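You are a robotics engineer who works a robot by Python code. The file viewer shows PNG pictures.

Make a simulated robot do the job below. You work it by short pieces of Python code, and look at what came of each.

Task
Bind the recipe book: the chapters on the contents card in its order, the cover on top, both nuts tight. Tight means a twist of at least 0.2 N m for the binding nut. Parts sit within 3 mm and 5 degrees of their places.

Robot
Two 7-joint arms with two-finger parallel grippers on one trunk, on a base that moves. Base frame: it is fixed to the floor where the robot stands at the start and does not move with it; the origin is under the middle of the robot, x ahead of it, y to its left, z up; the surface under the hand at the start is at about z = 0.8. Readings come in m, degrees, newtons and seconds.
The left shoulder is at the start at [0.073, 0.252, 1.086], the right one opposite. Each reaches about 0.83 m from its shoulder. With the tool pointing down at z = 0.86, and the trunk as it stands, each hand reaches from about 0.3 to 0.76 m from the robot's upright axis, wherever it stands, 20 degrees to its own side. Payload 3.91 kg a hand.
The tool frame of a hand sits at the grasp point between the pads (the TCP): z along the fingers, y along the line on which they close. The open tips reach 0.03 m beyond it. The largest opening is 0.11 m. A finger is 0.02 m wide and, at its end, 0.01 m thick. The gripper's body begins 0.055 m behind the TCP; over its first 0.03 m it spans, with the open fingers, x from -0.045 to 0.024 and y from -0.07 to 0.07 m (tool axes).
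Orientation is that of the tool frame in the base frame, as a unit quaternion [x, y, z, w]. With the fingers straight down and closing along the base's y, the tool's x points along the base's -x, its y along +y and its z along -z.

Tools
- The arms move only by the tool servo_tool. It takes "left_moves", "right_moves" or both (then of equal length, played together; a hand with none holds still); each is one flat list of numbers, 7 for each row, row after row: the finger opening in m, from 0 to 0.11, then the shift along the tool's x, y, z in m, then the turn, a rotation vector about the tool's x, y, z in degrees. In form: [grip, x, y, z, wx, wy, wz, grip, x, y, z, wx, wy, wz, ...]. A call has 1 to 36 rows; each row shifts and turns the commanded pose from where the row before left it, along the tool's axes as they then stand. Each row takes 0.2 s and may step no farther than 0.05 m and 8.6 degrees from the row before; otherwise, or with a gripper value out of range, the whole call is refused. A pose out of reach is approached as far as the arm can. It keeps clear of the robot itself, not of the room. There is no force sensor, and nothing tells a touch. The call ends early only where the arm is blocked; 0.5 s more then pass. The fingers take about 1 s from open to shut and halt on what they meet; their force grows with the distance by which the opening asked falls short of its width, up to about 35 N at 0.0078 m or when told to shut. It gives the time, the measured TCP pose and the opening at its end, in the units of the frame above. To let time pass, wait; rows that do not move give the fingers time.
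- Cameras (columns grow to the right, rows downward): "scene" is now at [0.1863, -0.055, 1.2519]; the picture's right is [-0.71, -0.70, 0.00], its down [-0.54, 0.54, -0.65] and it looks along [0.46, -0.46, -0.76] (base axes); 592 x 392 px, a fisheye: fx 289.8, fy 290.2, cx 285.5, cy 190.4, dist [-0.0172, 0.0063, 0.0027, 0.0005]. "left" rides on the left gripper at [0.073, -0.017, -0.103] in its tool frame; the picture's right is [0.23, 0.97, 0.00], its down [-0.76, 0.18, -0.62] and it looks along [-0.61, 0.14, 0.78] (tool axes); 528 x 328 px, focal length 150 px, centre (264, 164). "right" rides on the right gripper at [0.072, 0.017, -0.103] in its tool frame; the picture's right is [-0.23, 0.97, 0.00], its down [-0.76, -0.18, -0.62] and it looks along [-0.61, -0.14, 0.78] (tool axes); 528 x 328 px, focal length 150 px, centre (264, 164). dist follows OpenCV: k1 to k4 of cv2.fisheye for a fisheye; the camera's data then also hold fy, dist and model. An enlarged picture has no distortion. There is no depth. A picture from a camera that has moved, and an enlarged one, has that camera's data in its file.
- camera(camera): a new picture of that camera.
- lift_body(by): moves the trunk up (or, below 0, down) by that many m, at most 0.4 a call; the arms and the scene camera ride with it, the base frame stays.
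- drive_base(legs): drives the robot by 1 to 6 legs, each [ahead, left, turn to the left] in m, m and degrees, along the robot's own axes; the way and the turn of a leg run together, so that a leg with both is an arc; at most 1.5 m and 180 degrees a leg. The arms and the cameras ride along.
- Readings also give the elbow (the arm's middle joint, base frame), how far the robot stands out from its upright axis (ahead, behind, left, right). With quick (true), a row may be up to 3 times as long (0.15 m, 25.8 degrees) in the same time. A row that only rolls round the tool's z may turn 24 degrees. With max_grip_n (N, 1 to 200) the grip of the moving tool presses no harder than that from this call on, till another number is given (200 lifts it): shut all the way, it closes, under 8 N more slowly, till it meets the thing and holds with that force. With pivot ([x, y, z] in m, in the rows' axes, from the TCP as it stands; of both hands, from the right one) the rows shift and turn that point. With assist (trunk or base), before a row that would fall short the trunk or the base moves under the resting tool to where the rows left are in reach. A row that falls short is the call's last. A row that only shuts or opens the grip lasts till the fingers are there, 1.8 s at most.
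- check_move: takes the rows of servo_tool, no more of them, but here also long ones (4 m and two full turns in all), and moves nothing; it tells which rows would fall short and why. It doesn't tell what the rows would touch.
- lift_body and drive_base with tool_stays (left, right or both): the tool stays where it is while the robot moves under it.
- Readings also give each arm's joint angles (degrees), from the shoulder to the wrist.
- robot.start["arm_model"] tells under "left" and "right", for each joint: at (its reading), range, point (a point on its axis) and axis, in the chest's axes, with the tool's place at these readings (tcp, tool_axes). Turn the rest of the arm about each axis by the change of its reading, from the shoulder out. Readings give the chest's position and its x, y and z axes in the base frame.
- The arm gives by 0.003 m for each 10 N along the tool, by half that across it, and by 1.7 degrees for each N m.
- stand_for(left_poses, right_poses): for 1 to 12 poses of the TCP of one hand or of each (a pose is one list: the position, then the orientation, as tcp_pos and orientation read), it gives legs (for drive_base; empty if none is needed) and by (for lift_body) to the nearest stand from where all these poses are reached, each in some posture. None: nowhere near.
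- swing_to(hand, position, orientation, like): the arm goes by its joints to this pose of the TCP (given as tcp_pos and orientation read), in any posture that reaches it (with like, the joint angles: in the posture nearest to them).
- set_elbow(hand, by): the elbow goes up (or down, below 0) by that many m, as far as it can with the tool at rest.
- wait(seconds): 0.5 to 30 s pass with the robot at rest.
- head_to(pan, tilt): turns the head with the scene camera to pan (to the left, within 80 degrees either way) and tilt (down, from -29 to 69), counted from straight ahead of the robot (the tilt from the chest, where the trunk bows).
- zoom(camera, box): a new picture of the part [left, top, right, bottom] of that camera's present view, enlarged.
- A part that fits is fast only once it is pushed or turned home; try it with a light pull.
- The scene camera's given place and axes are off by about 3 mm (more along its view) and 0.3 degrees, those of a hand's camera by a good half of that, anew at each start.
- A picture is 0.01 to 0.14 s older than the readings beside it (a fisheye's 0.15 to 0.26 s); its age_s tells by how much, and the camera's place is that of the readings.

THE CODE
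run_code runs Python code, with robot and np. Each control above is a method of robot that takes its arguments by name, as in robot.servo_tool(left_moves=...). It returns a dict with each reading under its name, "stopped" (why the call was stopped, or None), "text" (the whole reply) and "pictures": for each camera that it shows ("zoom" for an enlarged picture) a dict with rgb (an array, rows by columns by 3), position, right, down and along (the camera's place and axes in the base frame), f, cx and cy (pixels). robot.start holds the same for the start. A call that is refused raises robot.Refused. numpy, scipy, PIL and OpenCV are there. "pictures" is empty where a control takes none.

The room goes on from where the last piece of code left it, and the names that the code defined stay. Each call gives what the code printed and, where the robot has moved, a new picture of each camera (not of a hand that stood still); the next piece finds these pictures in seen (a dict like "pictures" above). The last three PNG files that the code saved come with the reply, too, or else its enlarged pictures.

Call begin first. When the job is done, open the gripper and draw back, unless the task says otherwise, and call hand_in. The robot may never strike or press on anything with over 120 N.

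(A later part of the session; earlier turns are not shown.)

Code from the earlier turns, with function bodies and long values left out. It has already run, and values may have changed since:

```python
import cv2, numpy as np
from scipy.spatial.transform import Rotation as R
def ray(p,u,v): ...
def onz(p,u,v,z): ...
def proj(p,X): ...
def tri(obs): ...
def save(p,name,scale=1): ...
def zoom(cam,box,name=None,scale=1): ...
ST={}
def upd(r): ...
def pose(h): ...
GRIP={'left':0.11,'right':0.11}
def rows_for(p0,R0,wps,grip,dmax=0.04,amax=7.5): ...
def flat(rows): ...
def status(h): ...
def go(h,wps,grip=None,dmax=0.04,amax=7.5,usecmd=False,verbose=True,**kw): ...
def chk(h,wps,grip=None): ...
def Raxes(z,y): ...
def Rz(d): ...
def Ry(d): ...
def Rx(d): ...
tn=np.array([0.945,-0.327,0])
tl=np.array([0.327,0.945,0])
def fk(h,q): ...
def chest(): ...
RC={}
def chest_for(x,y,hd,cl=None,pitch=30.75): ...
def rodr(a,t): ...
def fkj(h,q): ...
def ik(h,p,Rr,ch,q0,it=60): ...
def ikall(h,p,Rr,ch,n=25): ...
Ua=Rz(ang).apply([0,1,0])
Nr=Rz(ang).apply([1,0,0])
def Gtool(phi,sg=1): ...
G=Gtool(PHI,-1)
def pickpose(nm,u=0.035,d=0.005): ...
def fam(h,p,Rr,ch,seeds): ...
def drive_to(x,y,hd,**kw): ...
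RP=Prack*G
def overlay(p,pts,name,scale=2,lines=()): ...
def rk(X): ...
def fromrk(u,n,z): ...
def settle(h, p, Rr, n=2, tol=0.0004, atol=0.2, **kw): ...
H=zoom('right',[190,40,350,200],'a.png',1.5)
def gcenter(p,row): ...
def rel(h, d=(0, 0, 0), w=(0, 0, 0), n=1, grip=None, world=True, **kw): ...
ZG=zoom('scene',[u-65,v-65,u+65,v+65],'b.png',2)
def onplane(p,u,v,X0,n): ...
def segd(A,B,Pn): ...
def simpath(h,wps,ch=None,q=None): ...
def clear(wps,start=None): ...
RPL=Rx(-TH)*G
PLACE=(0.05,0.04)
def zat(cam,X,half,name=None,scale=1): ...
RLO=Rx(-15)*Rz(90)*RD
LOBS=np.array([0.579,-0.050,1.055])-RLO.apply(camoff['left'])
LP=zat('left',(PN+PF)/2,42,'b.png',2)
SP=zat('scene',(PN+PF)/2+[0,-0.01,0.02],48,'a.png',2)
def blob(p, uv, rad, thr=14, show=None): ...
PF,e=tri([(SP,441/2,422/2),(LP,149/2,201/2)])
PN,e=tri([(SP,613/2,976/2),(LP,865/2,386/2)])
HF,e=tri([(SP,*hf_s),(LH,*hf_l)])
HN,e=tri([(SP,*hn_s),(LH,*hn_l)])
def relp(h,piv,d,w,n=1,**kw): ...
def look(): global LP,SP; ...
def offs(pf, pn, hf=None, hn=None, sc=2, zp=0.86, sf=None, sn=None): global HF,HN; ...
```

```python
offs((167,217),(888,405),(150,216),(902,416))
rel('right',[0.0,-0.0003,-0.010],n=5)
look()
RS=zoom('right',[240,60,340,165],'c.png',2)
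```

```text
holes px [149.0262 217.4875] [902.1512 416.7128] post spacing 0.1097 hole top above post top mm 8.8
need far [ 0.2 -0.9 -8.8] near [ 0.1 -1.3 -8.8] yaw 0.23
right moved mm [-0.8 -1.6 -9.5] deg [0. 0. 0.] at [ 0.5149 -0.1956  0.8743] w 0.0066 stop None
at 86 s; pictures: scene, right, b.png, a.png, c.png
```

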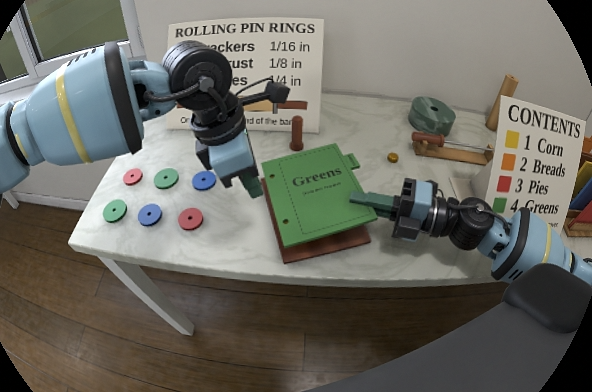

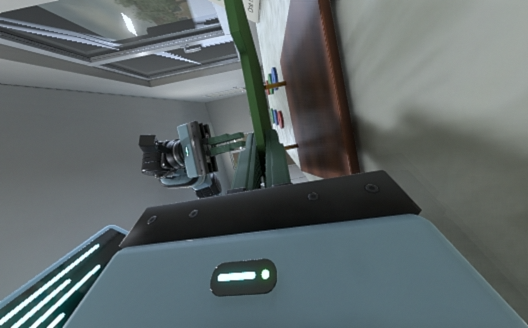

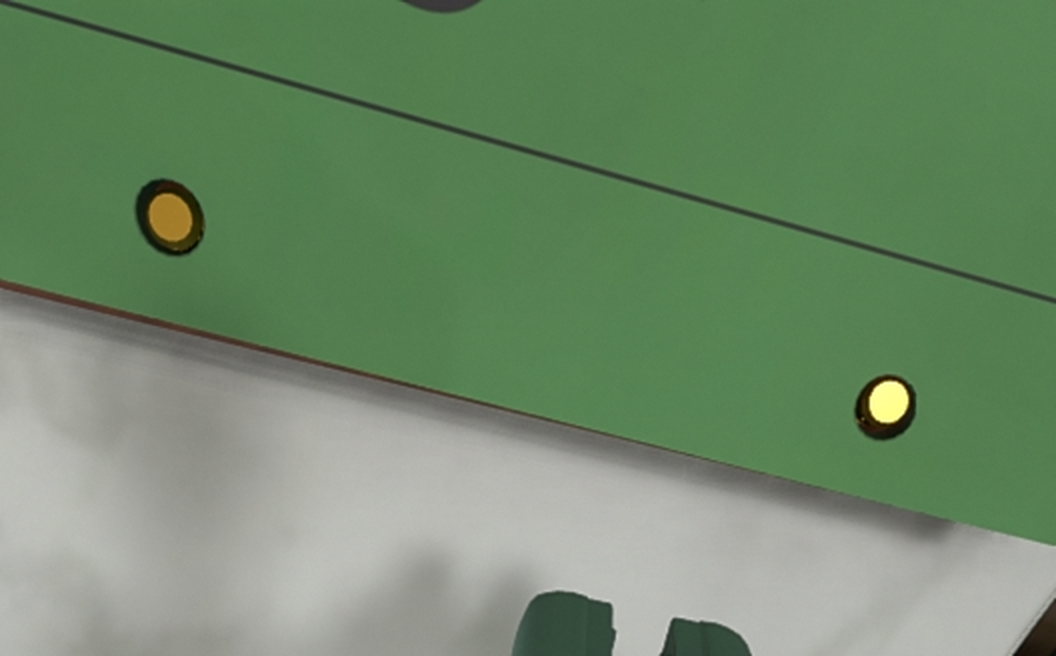

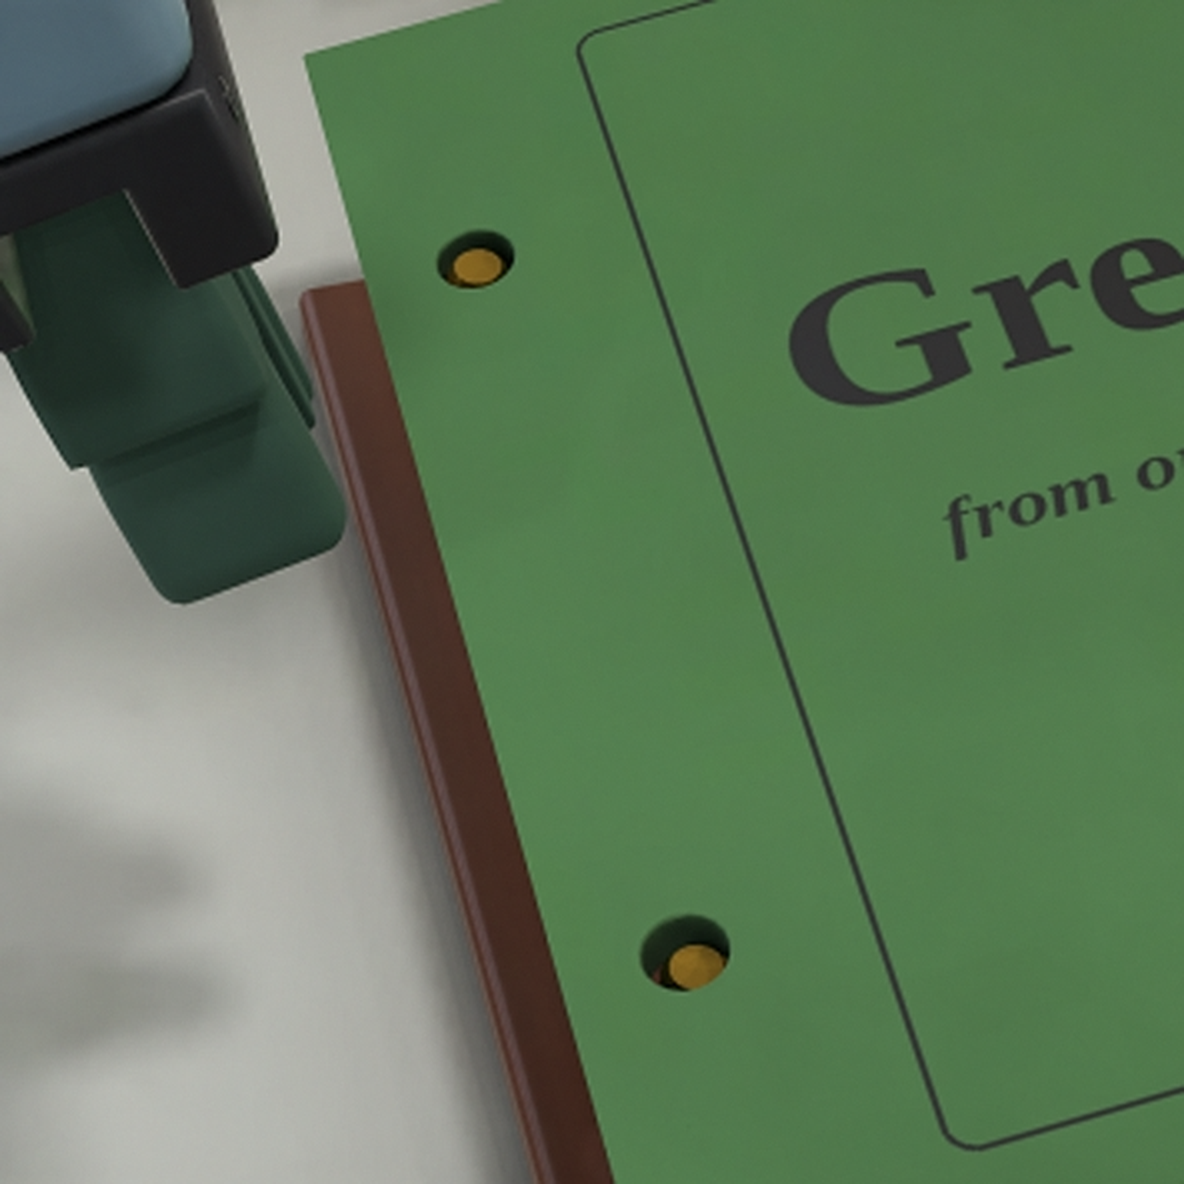

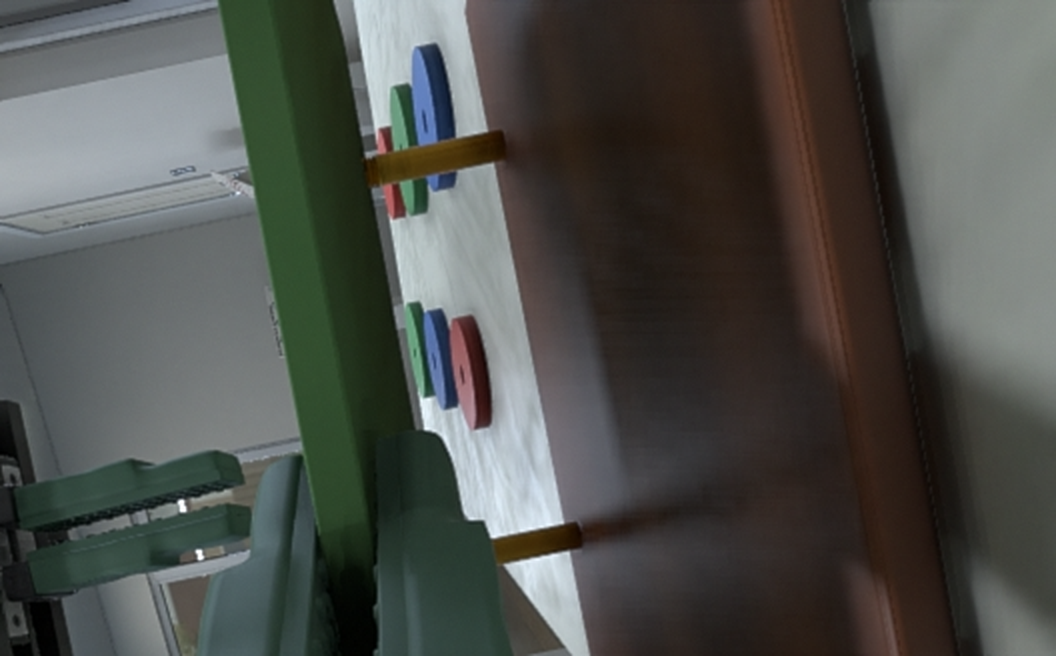

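```python
rel('right',[0.0,-0.0001,-0.013],n=5)
LP=zat('left',(PN+PF)/2+[0,0,0.005],42,'b.png',1.5)
SW=zoom('scene',[240,120,520,290],'a.png',2)
status('right')
```

```text
right moved mm [  1.7  -1.4 -13.7] deg [ 0.07 -0.03 -0.02] at [ 0.5166 -0.197   0.8606] w 0.0066 stop None
right tcp [ 0.5166 -0.197   0.8606] z [ 0.585  0.802 -0.12 ] y [-0.015 -0.138 -0.99 ] w 0.0066 j [29.4, 65.0, -22.3, 119.1, -35.7, 18.0, -3.7] elb [0.1475, -0.5051, 0.9347]
at 87 s; pictures: scene, right, b.png, a.png
```

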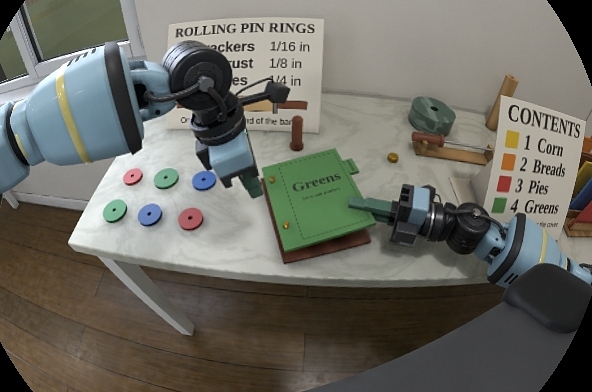

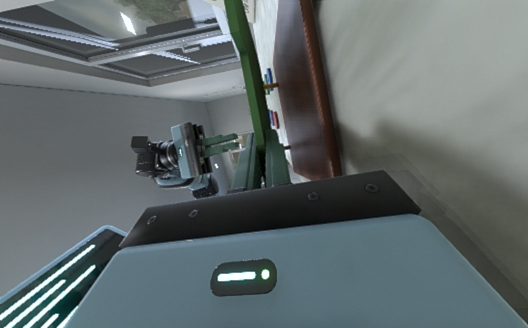

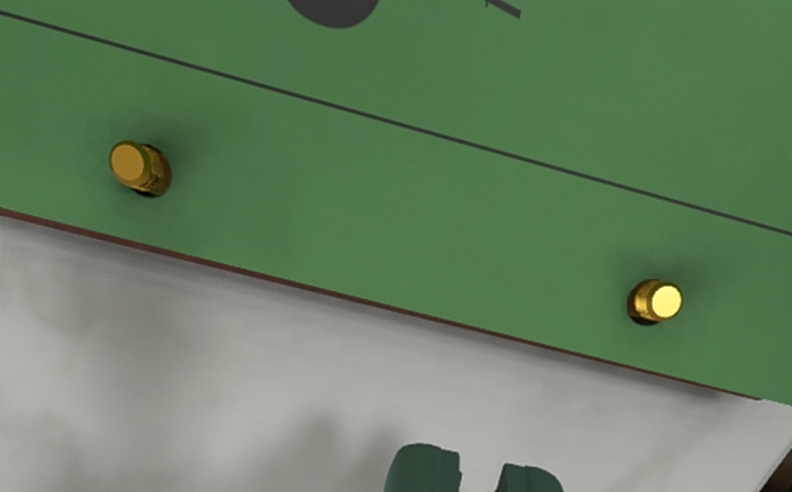

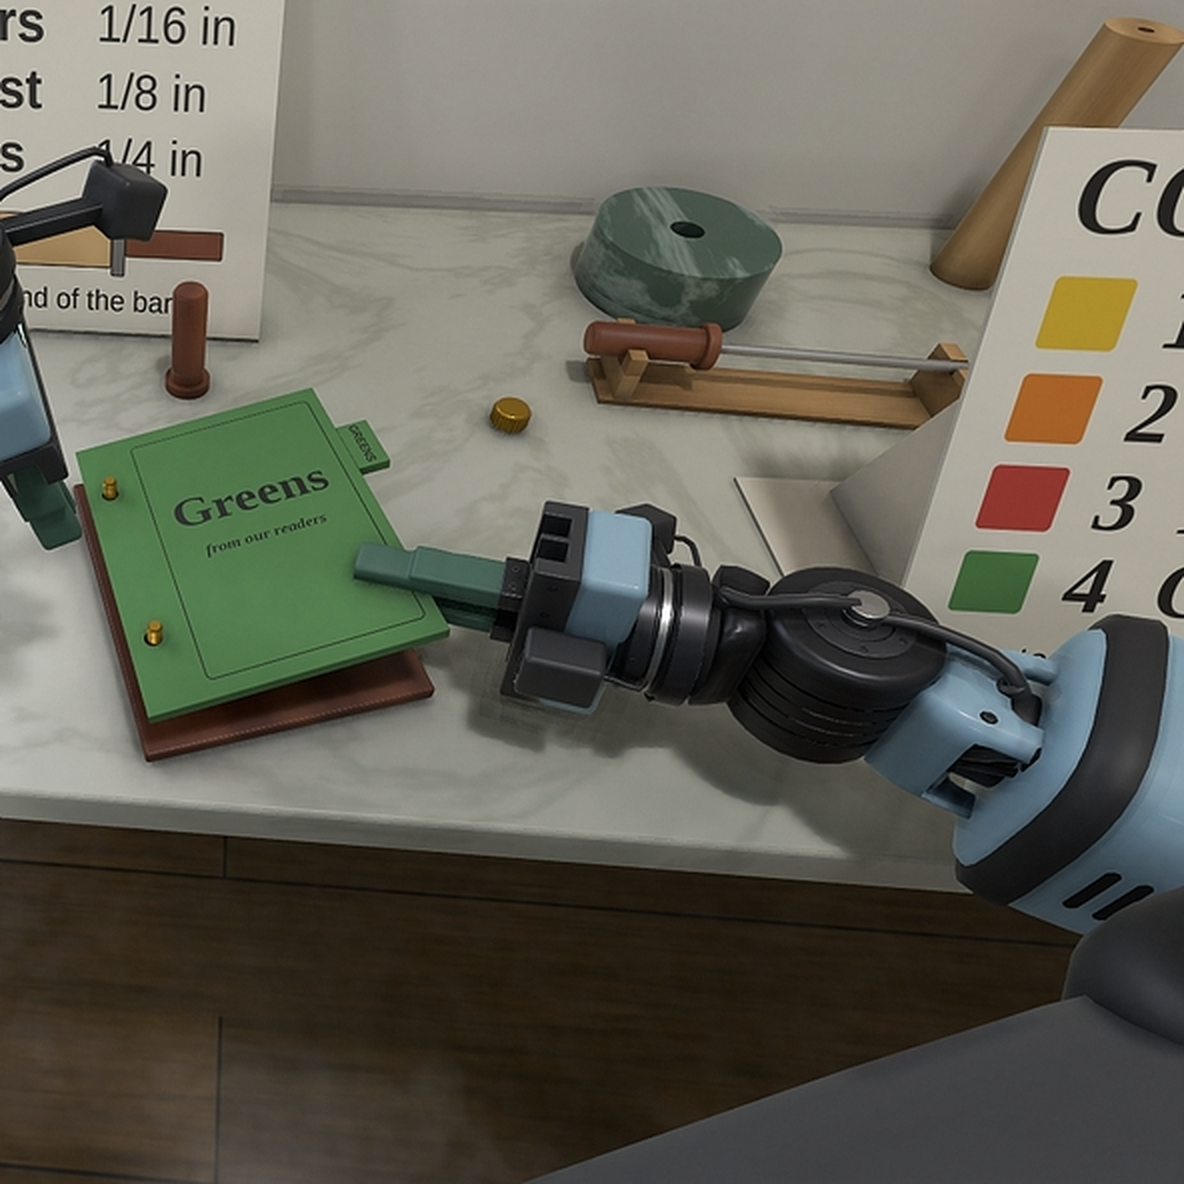

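```python
def grip_seq(h,gs,**kw):
    r=upd(robot.servo_tool(**{h+'_moves':flat([[g,0,0,0,0,0,0] for g in gs])},**kw)); GRIP[h]=gs[-1]
    print(h,'w',ST[h+'_width'],'at',ST[h+'_tcp_pos'],r['stopped']); return r
grip_seq('right',[0.010,0.010,0.014,0.018,0.022,0.026,0.030])
SW=zoom('scene',[245,130,425,280],'a.png',1.5)
RS=zoom('right',[220,40,360,200],'c.png',1.5)
```

```text
right w 0.03 at [0.5166, -0.1971, 0.8607] None
at 89 s; pictures: scene, right, a.png, c.png
```

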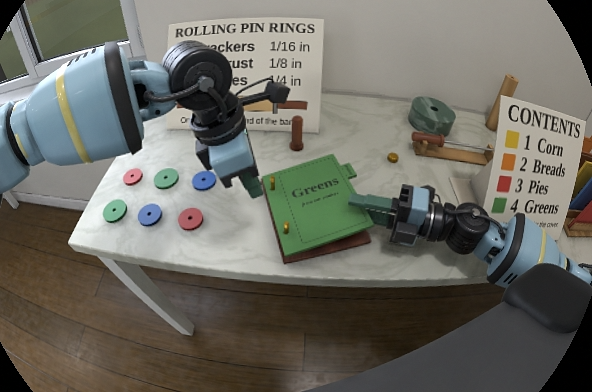

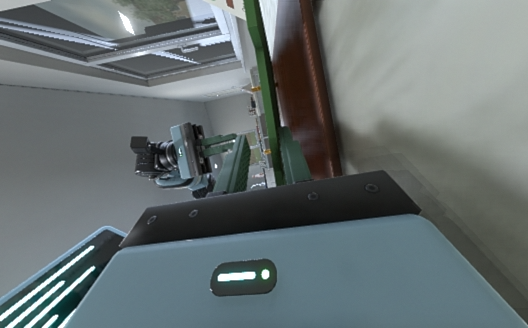

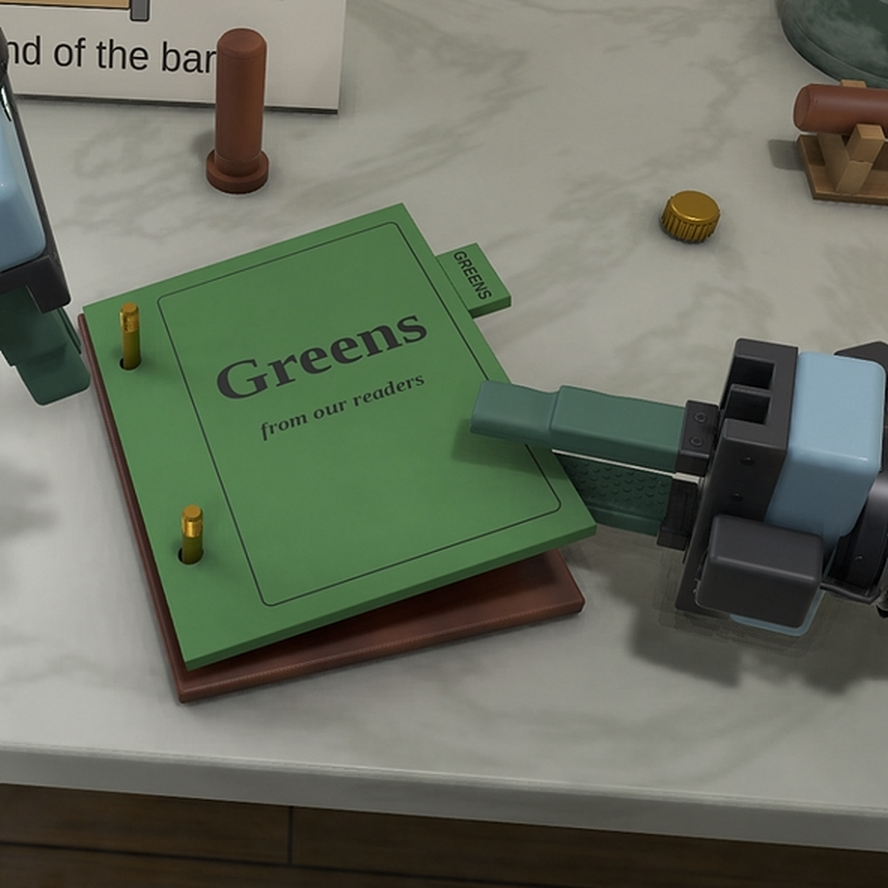

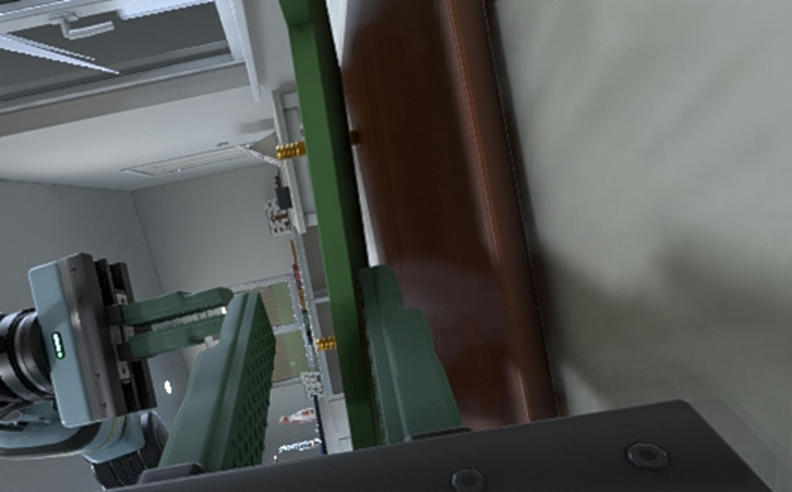

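```python
grip_seq('right',[0.035,0.040,0.045,0.050])
RS=zoom('right',[220,40,360,200],'c.png',1.5)
rel('right',[-0.048,-0.045,0.0],n=10)
SW=zoom('scene',[245,130,445,290],'a.png',1.5)
```

```text
right w 0.0508 at [0.5166, -0.1971, 0.8608] None
right moved mm [-47.9 -42.9   0.7] deg [0. 0. 0.] at [ 0.4687 -0.24    0.8615] w 0.0504 stop None
at 92 s; pictures: scene, right, c.png, a.png
```

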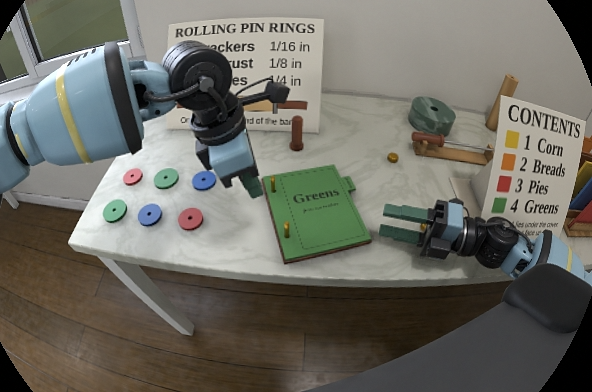

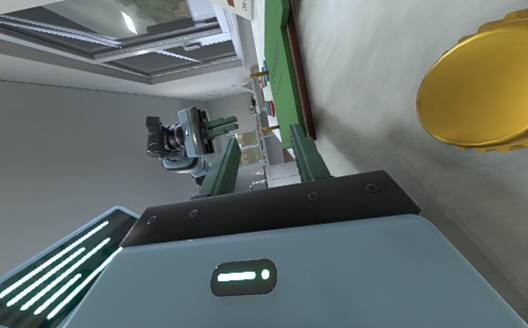

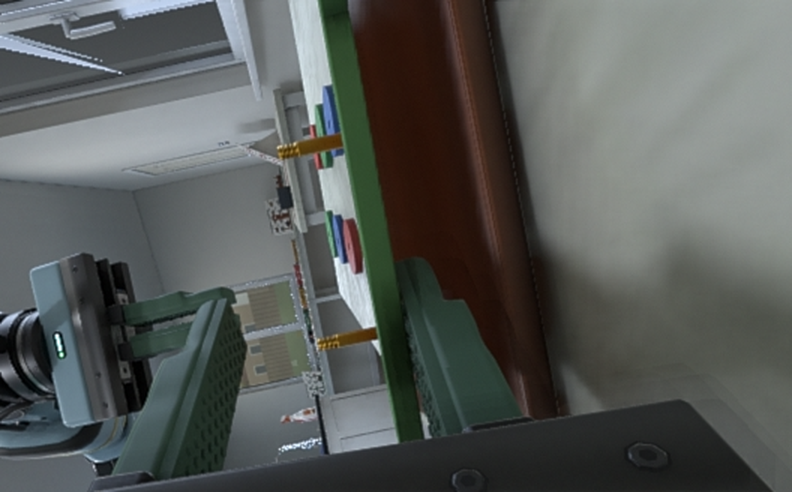

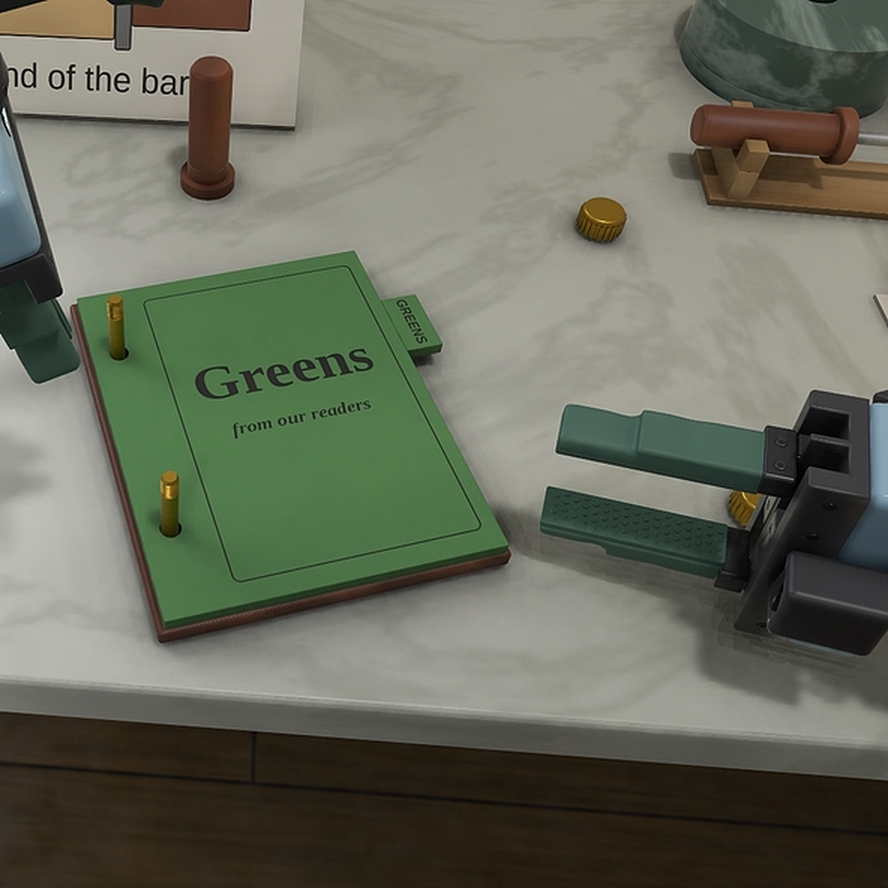

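```python
def leave_board():
    go('left',[(LOBS+[0,0.03,0.06],RLO),(LOBS+[-0.08,0.25,0.18],RLO)],verbose=False)
    p,Rr=pose('right')
    go('right',[(p+[0,0,0.06],Rr),([0.475,-0.215,1.05],RPL),([0.475,-0.215,1.20],RPL)],grip=0.03,dmax=0.03)
leave_board()
e=np.array(ST['right_elbow']); print('elbow n',e@tn,e[2])
SW=zoom('scene',[245,130,445,290],'a.png',1.5)
print('nut1',onz(seen['scene'],426,226,0.81))
```

```text
err mm [-3.4 -0.1  0.4] deg [-0.11  0.16 -0.18]
right tcp [ 0.4716 -0.2151  1.2004] z [ 0.576  0.809 -0.117] y [-0.003 -0.141 -0.99 ] w 0.0304 j [-15.5, 88.9, 76.0, 130.7, -49.2, 31.0, 66.1] elb [0.1433, -0.5425, 1.094]
elbow n 0.312816 1.094
nut1 [ 0.4749 -0.3296  0.81  ]
at 98 s; pictures: scene, right, left, a.png
```

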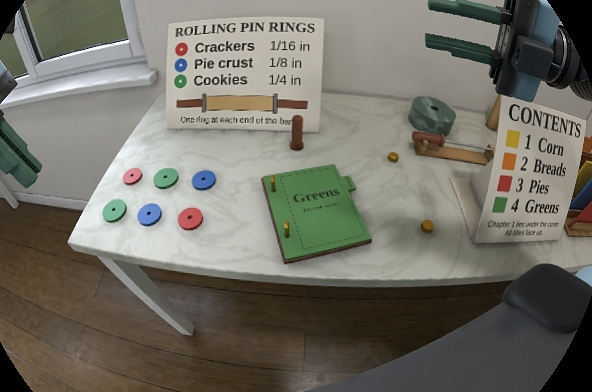

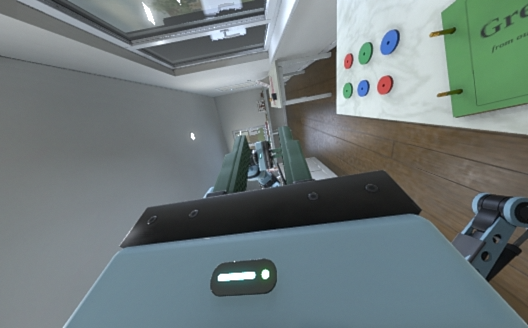

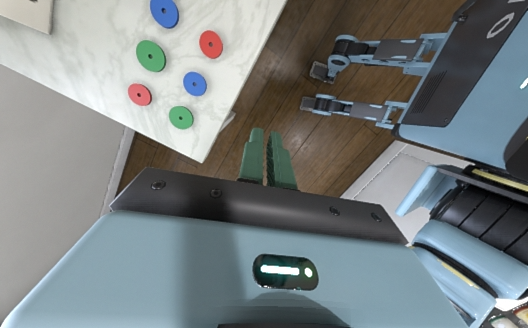

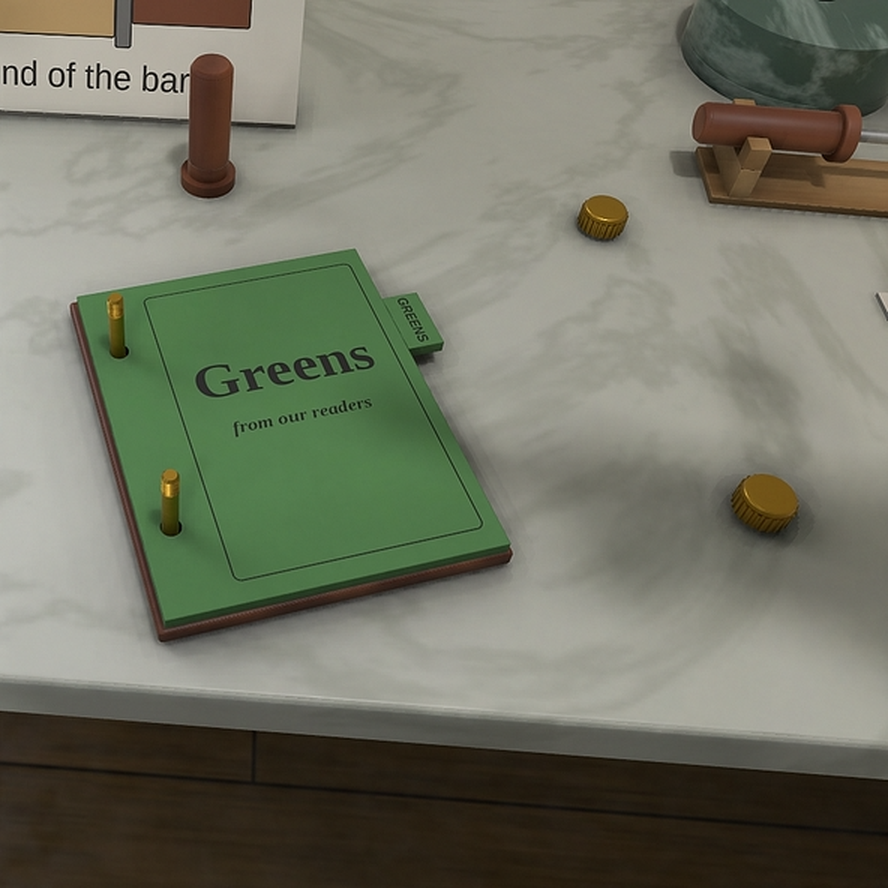

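```python
NRK={'pies':0.583,'pickles':0.628,'corn':0.672,'cover':0.717,'greens':0.762,'breads':0.807}
for k in RC: print(k,rk(RC[k][0]),rk(RC[k][1]))
b=-0.41*tl+0.06*tn
drive_to(b[0],b[1],0)
upd(robot.head_to(pan=-50,tilt=35))
status('right')
pg=fromrk(-0.772,NRK['pies'],0.967)
wps=[(np.array([0.33,-0.85,1.23]),RPL),(pg+0.03*Nr+[0,0,0.20],RP),(pg+[0,0,0.085],RP)]
r=chk('right',wps)
```

```text
breads [-0.6057  0.8051  0.972 ] [-0.8029  0.8026  0.975 ]
greens [-0.6059  0.7601  0.9717] [-0.8038  0.7585  0.9746]
cover [-0.6075  0.7155  0.9705] [-0.8042  0.7136  0.9746]
corn [-0.6066  0.6697  0.9713] [-0.8051  0.6696  0.9742]
pickles [-0.6071  0.6244  0.9719] [-0.806   0.6252  0.9736]
pies [-0.6086  0.5792  0.9923] [-0.807   0.5806  0.9729]
drive None [-0.0721, -0.4056, 0.2] chest [-0.0172, -0.4041, 1.0947]
right tcp [ 0.3553 -0.6635  1.2007] z [ 0.577  0.809 -0.11 ] y [ 0.    -0.135 -0.991] w 0.0304 j [-15.5, 88.9, 76.0, 130.7, -49.1, 30.9, 65.9] elb [0.0221, -0.9905, 1.0966]
every row is in reach
at 104 s; pictures: scene, right, left
```

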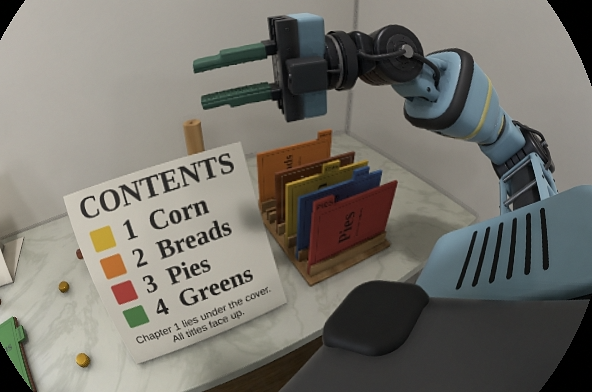

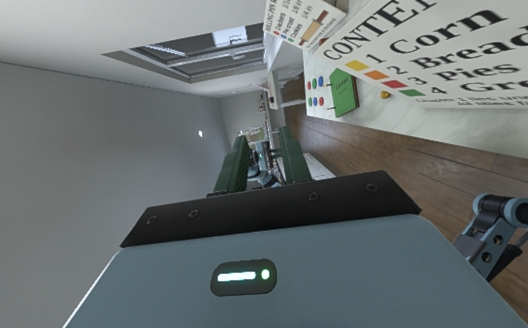

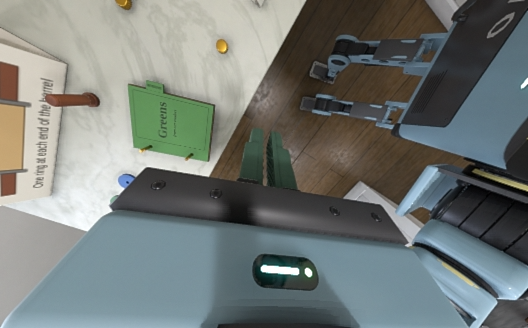

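```python
def rackview(nm,name='a.png'):
    global H
    H=zoom('right',[170,0,370,200])
    n=NRK[nm]
    overlay(H,[fromrk(u,n+dn,0.972) for u in(-0.807,-0.607) for dn in(-0.0033,0.0033)]+[fromrk(u,n+dn,0.972) for u in(-0.77,-0.73) for dn in(-0.0033,0.0033)],name)
go('right',wps,dmax=0.035,amax=6)
rackview('pies')
```

```text
err mm [-2.   1.1 -1.5] deg [0.1  0.04 0.1 ]
right tcp [ 0.2542 -0.9318  1.0505] z [ 0.211  0.535 -0.818] y [ 0.93  -0.368 -0.001] w 0.0304 j [89.5, 113.7, -49.8, 101.6, -42.0, 88.1, -73.0] elb [-0.0854, -0.9704, 1.1525]
at 111 s; pictures: scene, right, a.png
```

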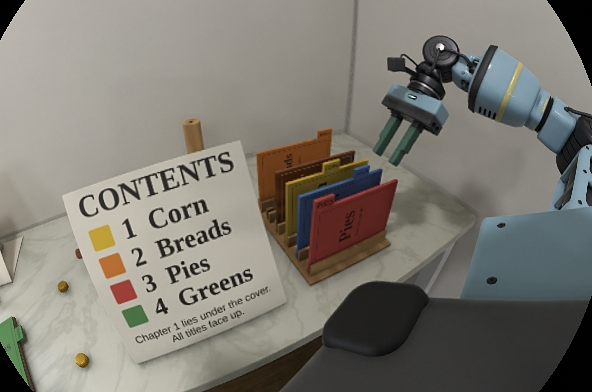

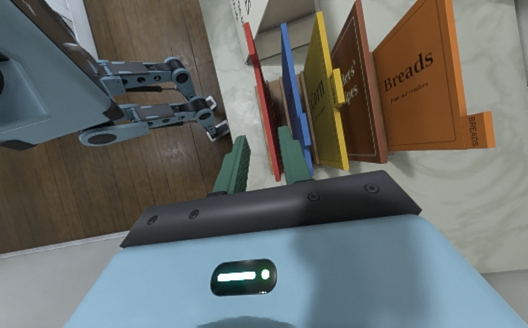

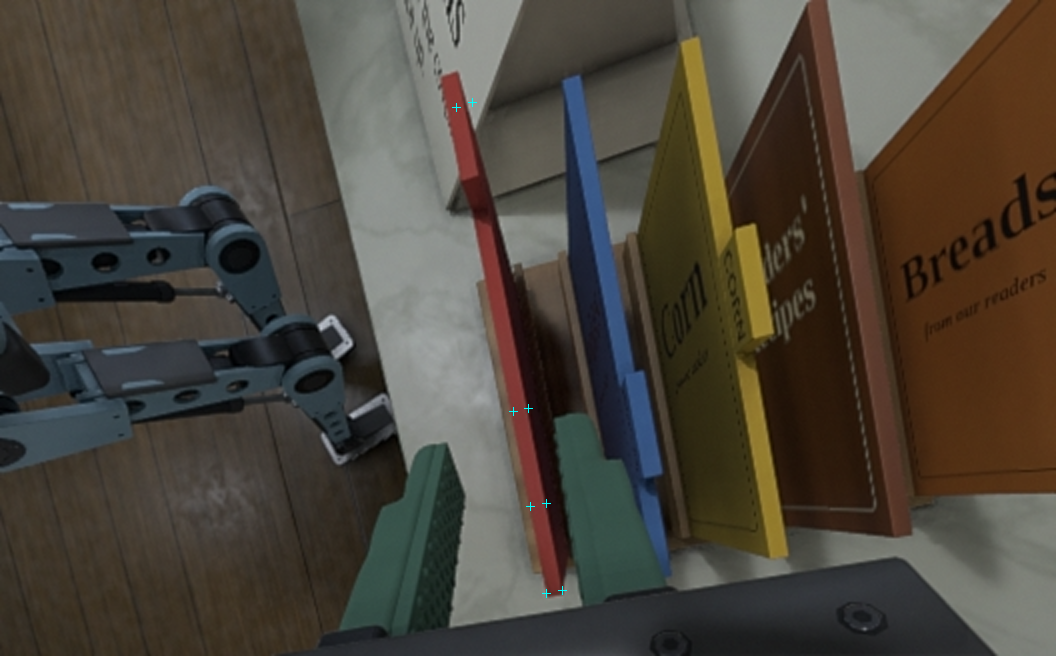

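```python
def descend(nm,u=-0.772,z=0.967):
    global pg,H
    pg=fromrk(u,NRK[nm],z)
    go('right',[(pg+[0,0,0.04],RP),(pg,RP)],dmax=0.015)
    H=zoom('right',[190,40,350,200])
    p,Rr=pose('right'); P_=Rr*G.inv()
    overlay(H,[p+P_.apply([uu,z-0.972,dn]) for uu in(0.04,0.07,0.10) for dn in(-0.0033,0.0033)],'a.png')
descend('pies')
```

```text
err mm [-0.1 -0.   2.6] deg [-0.02  0.22  0.14]
right tcp [ 0.2561 -0.9329  0.9696] z [ 0.208  0.533 -0.82 ] y [ 0.93  -0.367 -0.003] w 0.0304 j [88.5, 114.0, -63.0, 104.9, -43.7, 76.3, -81.1] elb [-0.0845, -0.9721, 1.1532]
at 113 s; pictures: scene, right, a.png
```

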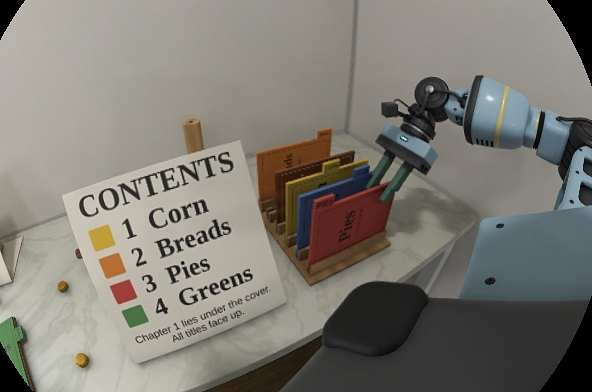

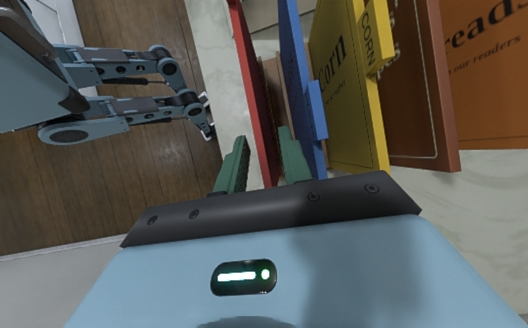

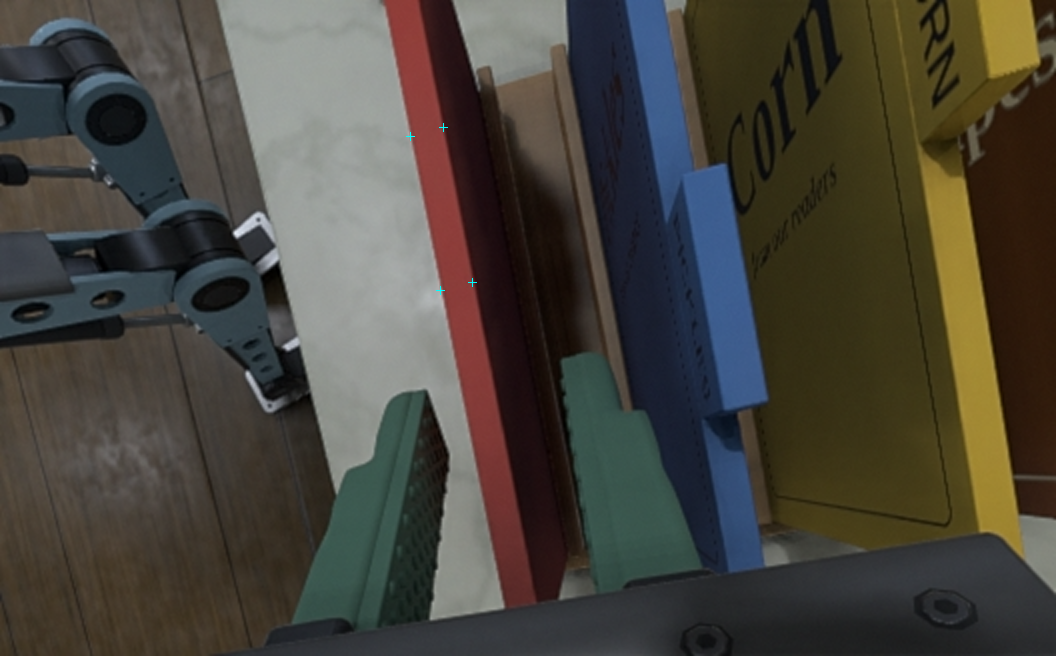

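```python
def close_lift(nm):
    global ZG
    rel('right',grip=0.012); rel('right',grip=0.0,n=2)
    if not 0.004<ST['right_width']<0.010: print('BAD GRIP'); return
    rel('right',[0,0,0.05],n=8)
    rel('right',[0,0,0.170],n=10)
    upd(robot.head_to(pan=-55,tilt=22))
    p,Rr=pose('right')
    ZG=zat('scene',p+0.065*Ua-[0,0,0.075],85 if nm=='pies' else 70,'b.png',1.5)
    status('right')
rel('right',[0,0,-0.002])
close_lift('pies')
```

```text
right moved mm [ 1.5 -0.1 -1.2] deg [ 0.07 -0.04 -0.17] at [ 0.2576 -0.933   0.9684] w 0.0304 stop None
right moved mm [0.1 0.1 0. ] deg [0. 0. 0.] at [ 0.2577 -0.9329  0.9684] w 0.0122 stop None
right moved mm [-0.2  0.   0. ] deg [-0.07  0.04  0.17] at [ 0.2575 -0.9329  0.9684] w 0.0066 stop None
right moved mm [ 1.2 -0.3 47.1] deg [-0.17  0.06 -0.07] at [ 0.2587 -0.9332  1.0155] w 0.0063 stop None
right moved mm [ -0.9  -0.1 171.5] deg [0. 0. 0.] at [ 0.2578 -0.9333  1.187 ] w 0.0063 stop None
right tcp [ 0.2577 -0.9333  1.1868] z [ 0.207  0.53  -0.822] y [ 0.93  -0.369 -0.003] w 0.0063 j [68.2, 111.1, -11.6, 86.7, -37.9, 105.1, -63.2] elb [-0.043, -0.9673, 1.1943]
at 120 s; pictures: scene, right, b.png
```

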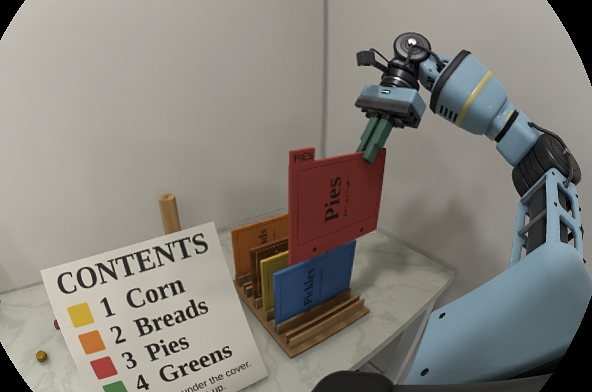

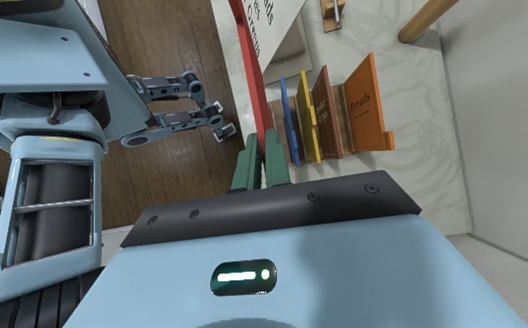

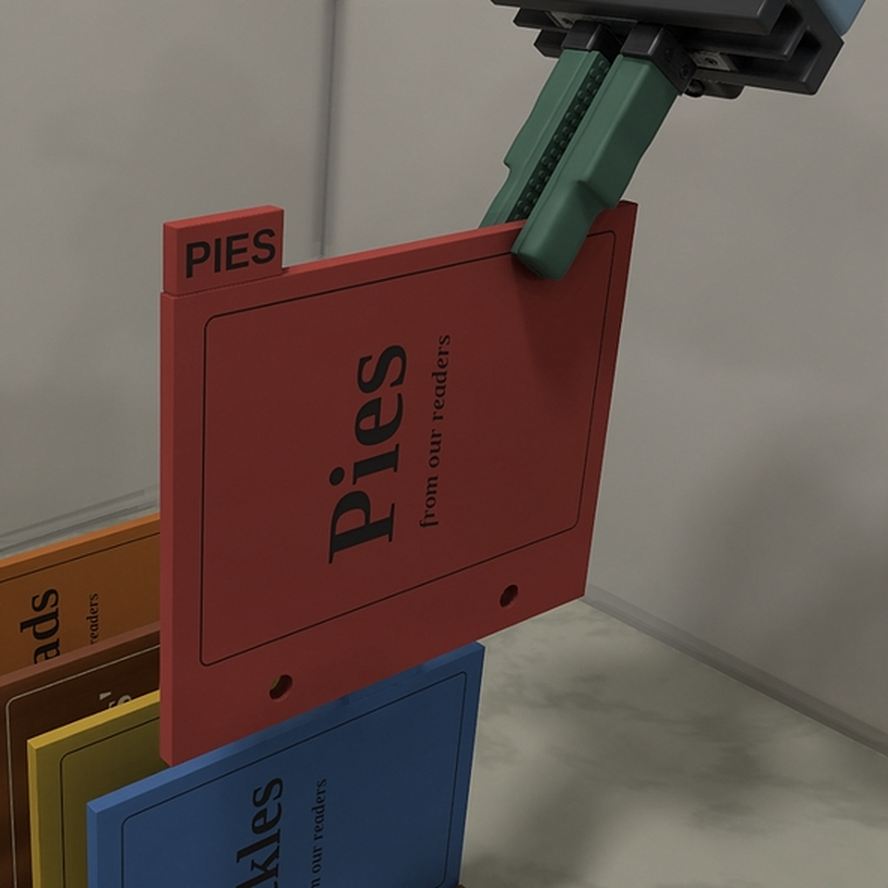

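```python
def inhand(pic,pts,sc):
    p,Rr=pose('right'); Rpage=Rr*G.inv(); Nn=Rpage.as_matrix()[:,2]; out={}
    for nm,uv in pts.items():
        X=onplane(pic,uv[0]/sc,uv[1]/sc,p+0.0033*Nn,Nn); out[nm]=Rpage.inv().apply(X-p); print(nm,(out[nm]*1000).round(1))
    return out
IH=inhand(ZG,dict(TL=(174,296),TR=(638,203),BL=(172,768),BR=(584,596),h1=(281,686),h2=(509,595),tip1=(513,254),tip2=(550,283)),1.5)
```

```text
TL [163.4   7.    3.3]
TR [-37.3   7.6   3.3]
BL [163.8 168.2   3.3]
BR [-36.5 168.3   3.3]
h1 [119.1 153.2   3.3]
h2 [  8.6 153.3   3.3]
tip1 [25.4 16.6  3.3]
tip2 [ 5.1 30.2  3.3]
at 120 s; pictures: none, as the robot has not moved
```

```python
upd(robot.wait(seconds=2))
Z=zat('scene',fromrk(-0.707,0.70,0.9),80)
overlay(Z,[fromrk(u,NRK[k]-0.0033,0.972) for k in('pickles','corn','cover','breads') for u in(-0.807,-0.607)],'a.png',1.5)
p,Rr=pose('right')
ZG=zat('scene',p+0.065*Ua-[0,0,0.075],85,'b.png',1.5)
```

```text
at 122 s; pictures: scene, a.png, b.png
```

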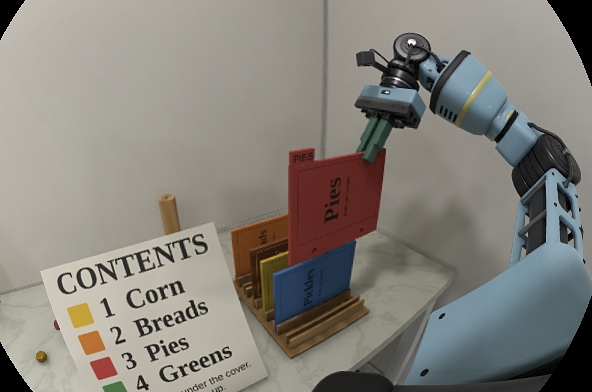

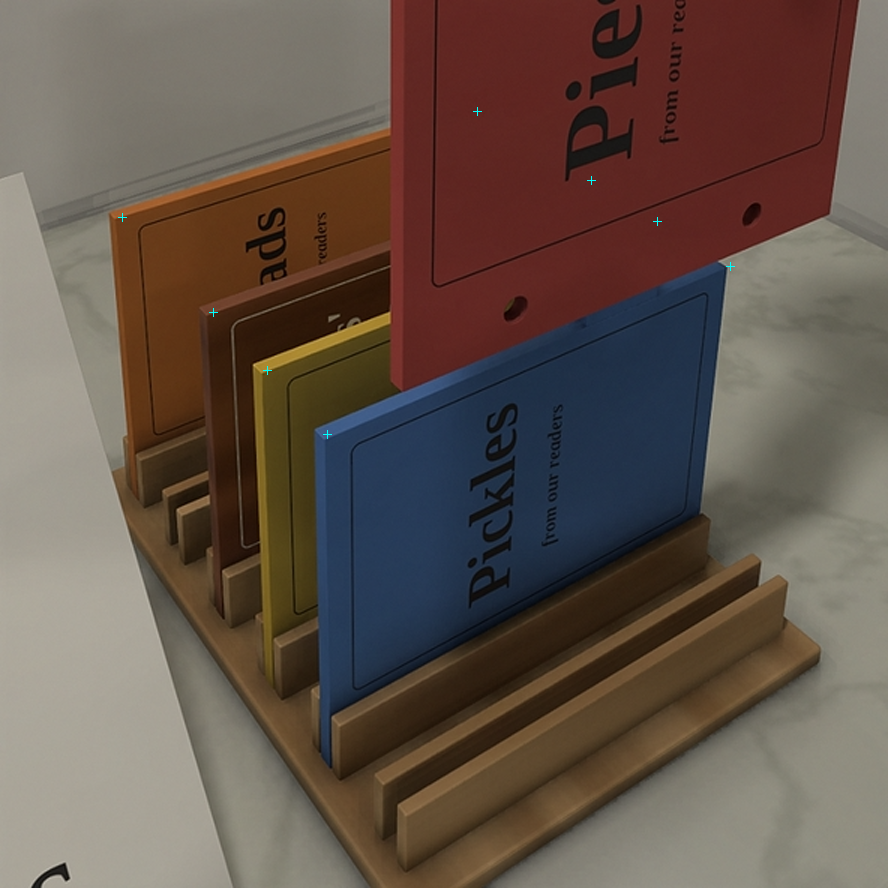

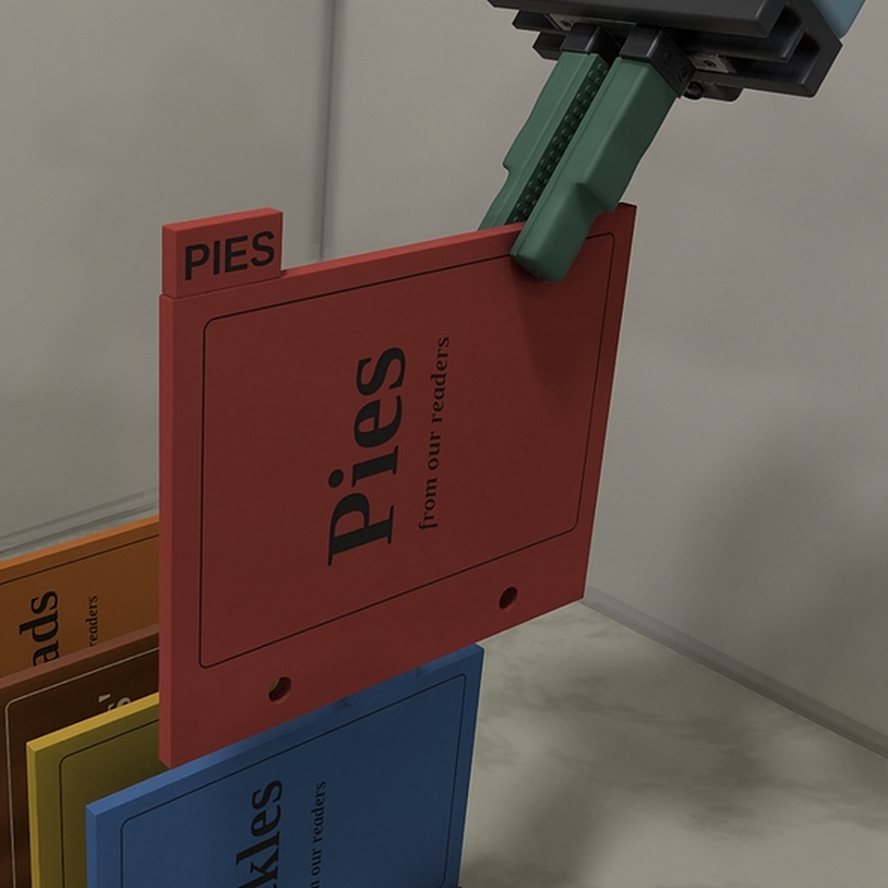

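```python
pagepts=np.array([[u,s_,0] for u in np.linspace(-0.037,0.167,9) for s_ in np.linspace(-0.03,0.168,8)])
p,Rr=pose('right')
W1=(p+[0,0,0.025],RP)
W2=(np.array([0.30,-0.86,1.24]),RPL)
W3=(np.array([0.355,-0.665,1.20]),RPL)
clear([W1,W2,W3]); r=chk('right',[W1,W2,W3])
if 'every row' in r['text']:
    go('right',[W1,W2,W3],dmax=0.02,amax=4)
    e=np.array(ST['right_elbow']); print('elbow n',e@tn,e[2])
```

```text
card, rack clearance [(np.float64(0.099), np.float64(0.024)), (np.float64(0.102), np.float64(0.049)), (np.float64(0.105), np.float64(0.221))]
every row is in reach
err mm [-0.3  1.3  0.2] deg [-0.15 -0.24 -0.05]
right tcp [ 0.3547 -0.6637  1.2002] z [ 0.575  0.81  -0.114] y [ 0.004 -0.142 -0.99 ] w 0.0063 j [55.2, 116.2, -10.3, 130.5, 20.3, 22.9, 1.3] elb [-0.031, -0.957, 1.2239]
elbow n 0.283644 1.2239
at 131 s; pictures: scene, right
```

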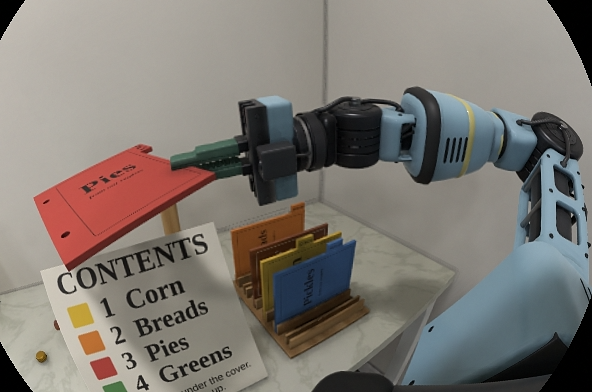

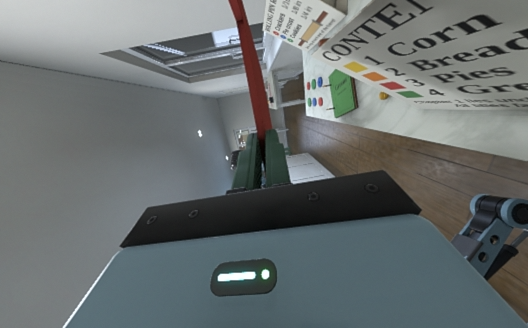

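```python
RPL=Raxes([0.584,0.802,-0.122],[-0.016,-0.138,-0.99])
TCP0=np.array([0.5157,-0.1945,0.8838]); HM0=np.array([0.06745,0.13735,0.0033])   # Greens: hover 2 mm above the tips
def setup_board(IH):
    global TP
    drive_to(*PLACE,0)
    upd(robot.head_to(pan=-15,tilt=48))
    hm=(IH['h1']+IH['h2'])/2
    TP=TCP0+(RPL*G.inv()).apply(HM0-hm); print('TP',TP)
    go('right',[(TP+[-0.015,-0.005,0.17],RPL),(TP+[0,-0.0,0.05],RPL)],dmax=0.02,amax=4)
    ez=ST['right_elbow'][2]
    if ez<0.97: upd(robot.set_elbow(hand='right',by=float(1.0-ez))); status('right')
setup_board(IH)
```

```text
drive None [0.0501, 0.045, -0.1] chest [0.1077, 0.0425, 1.0946]
TP [ 0.5191 -0.2103  0.886 ]
err mm [ 1.3  0.2 -0.3] deg [-0.14 -0.2  -0.01]
right tcp [ 0.5204 -0.2101  0.9357] z [ 0.585  0.802 -0.122] y [-0.013 -0.141 -0.99 ] w 0.0063 j [38.0, 79.5, -26.1, 125.5, -13.4, 13.9, -12.2] elb [0.1587, -0.5353, 1.0183]
at 140 s; pictures: scene, right, left
```

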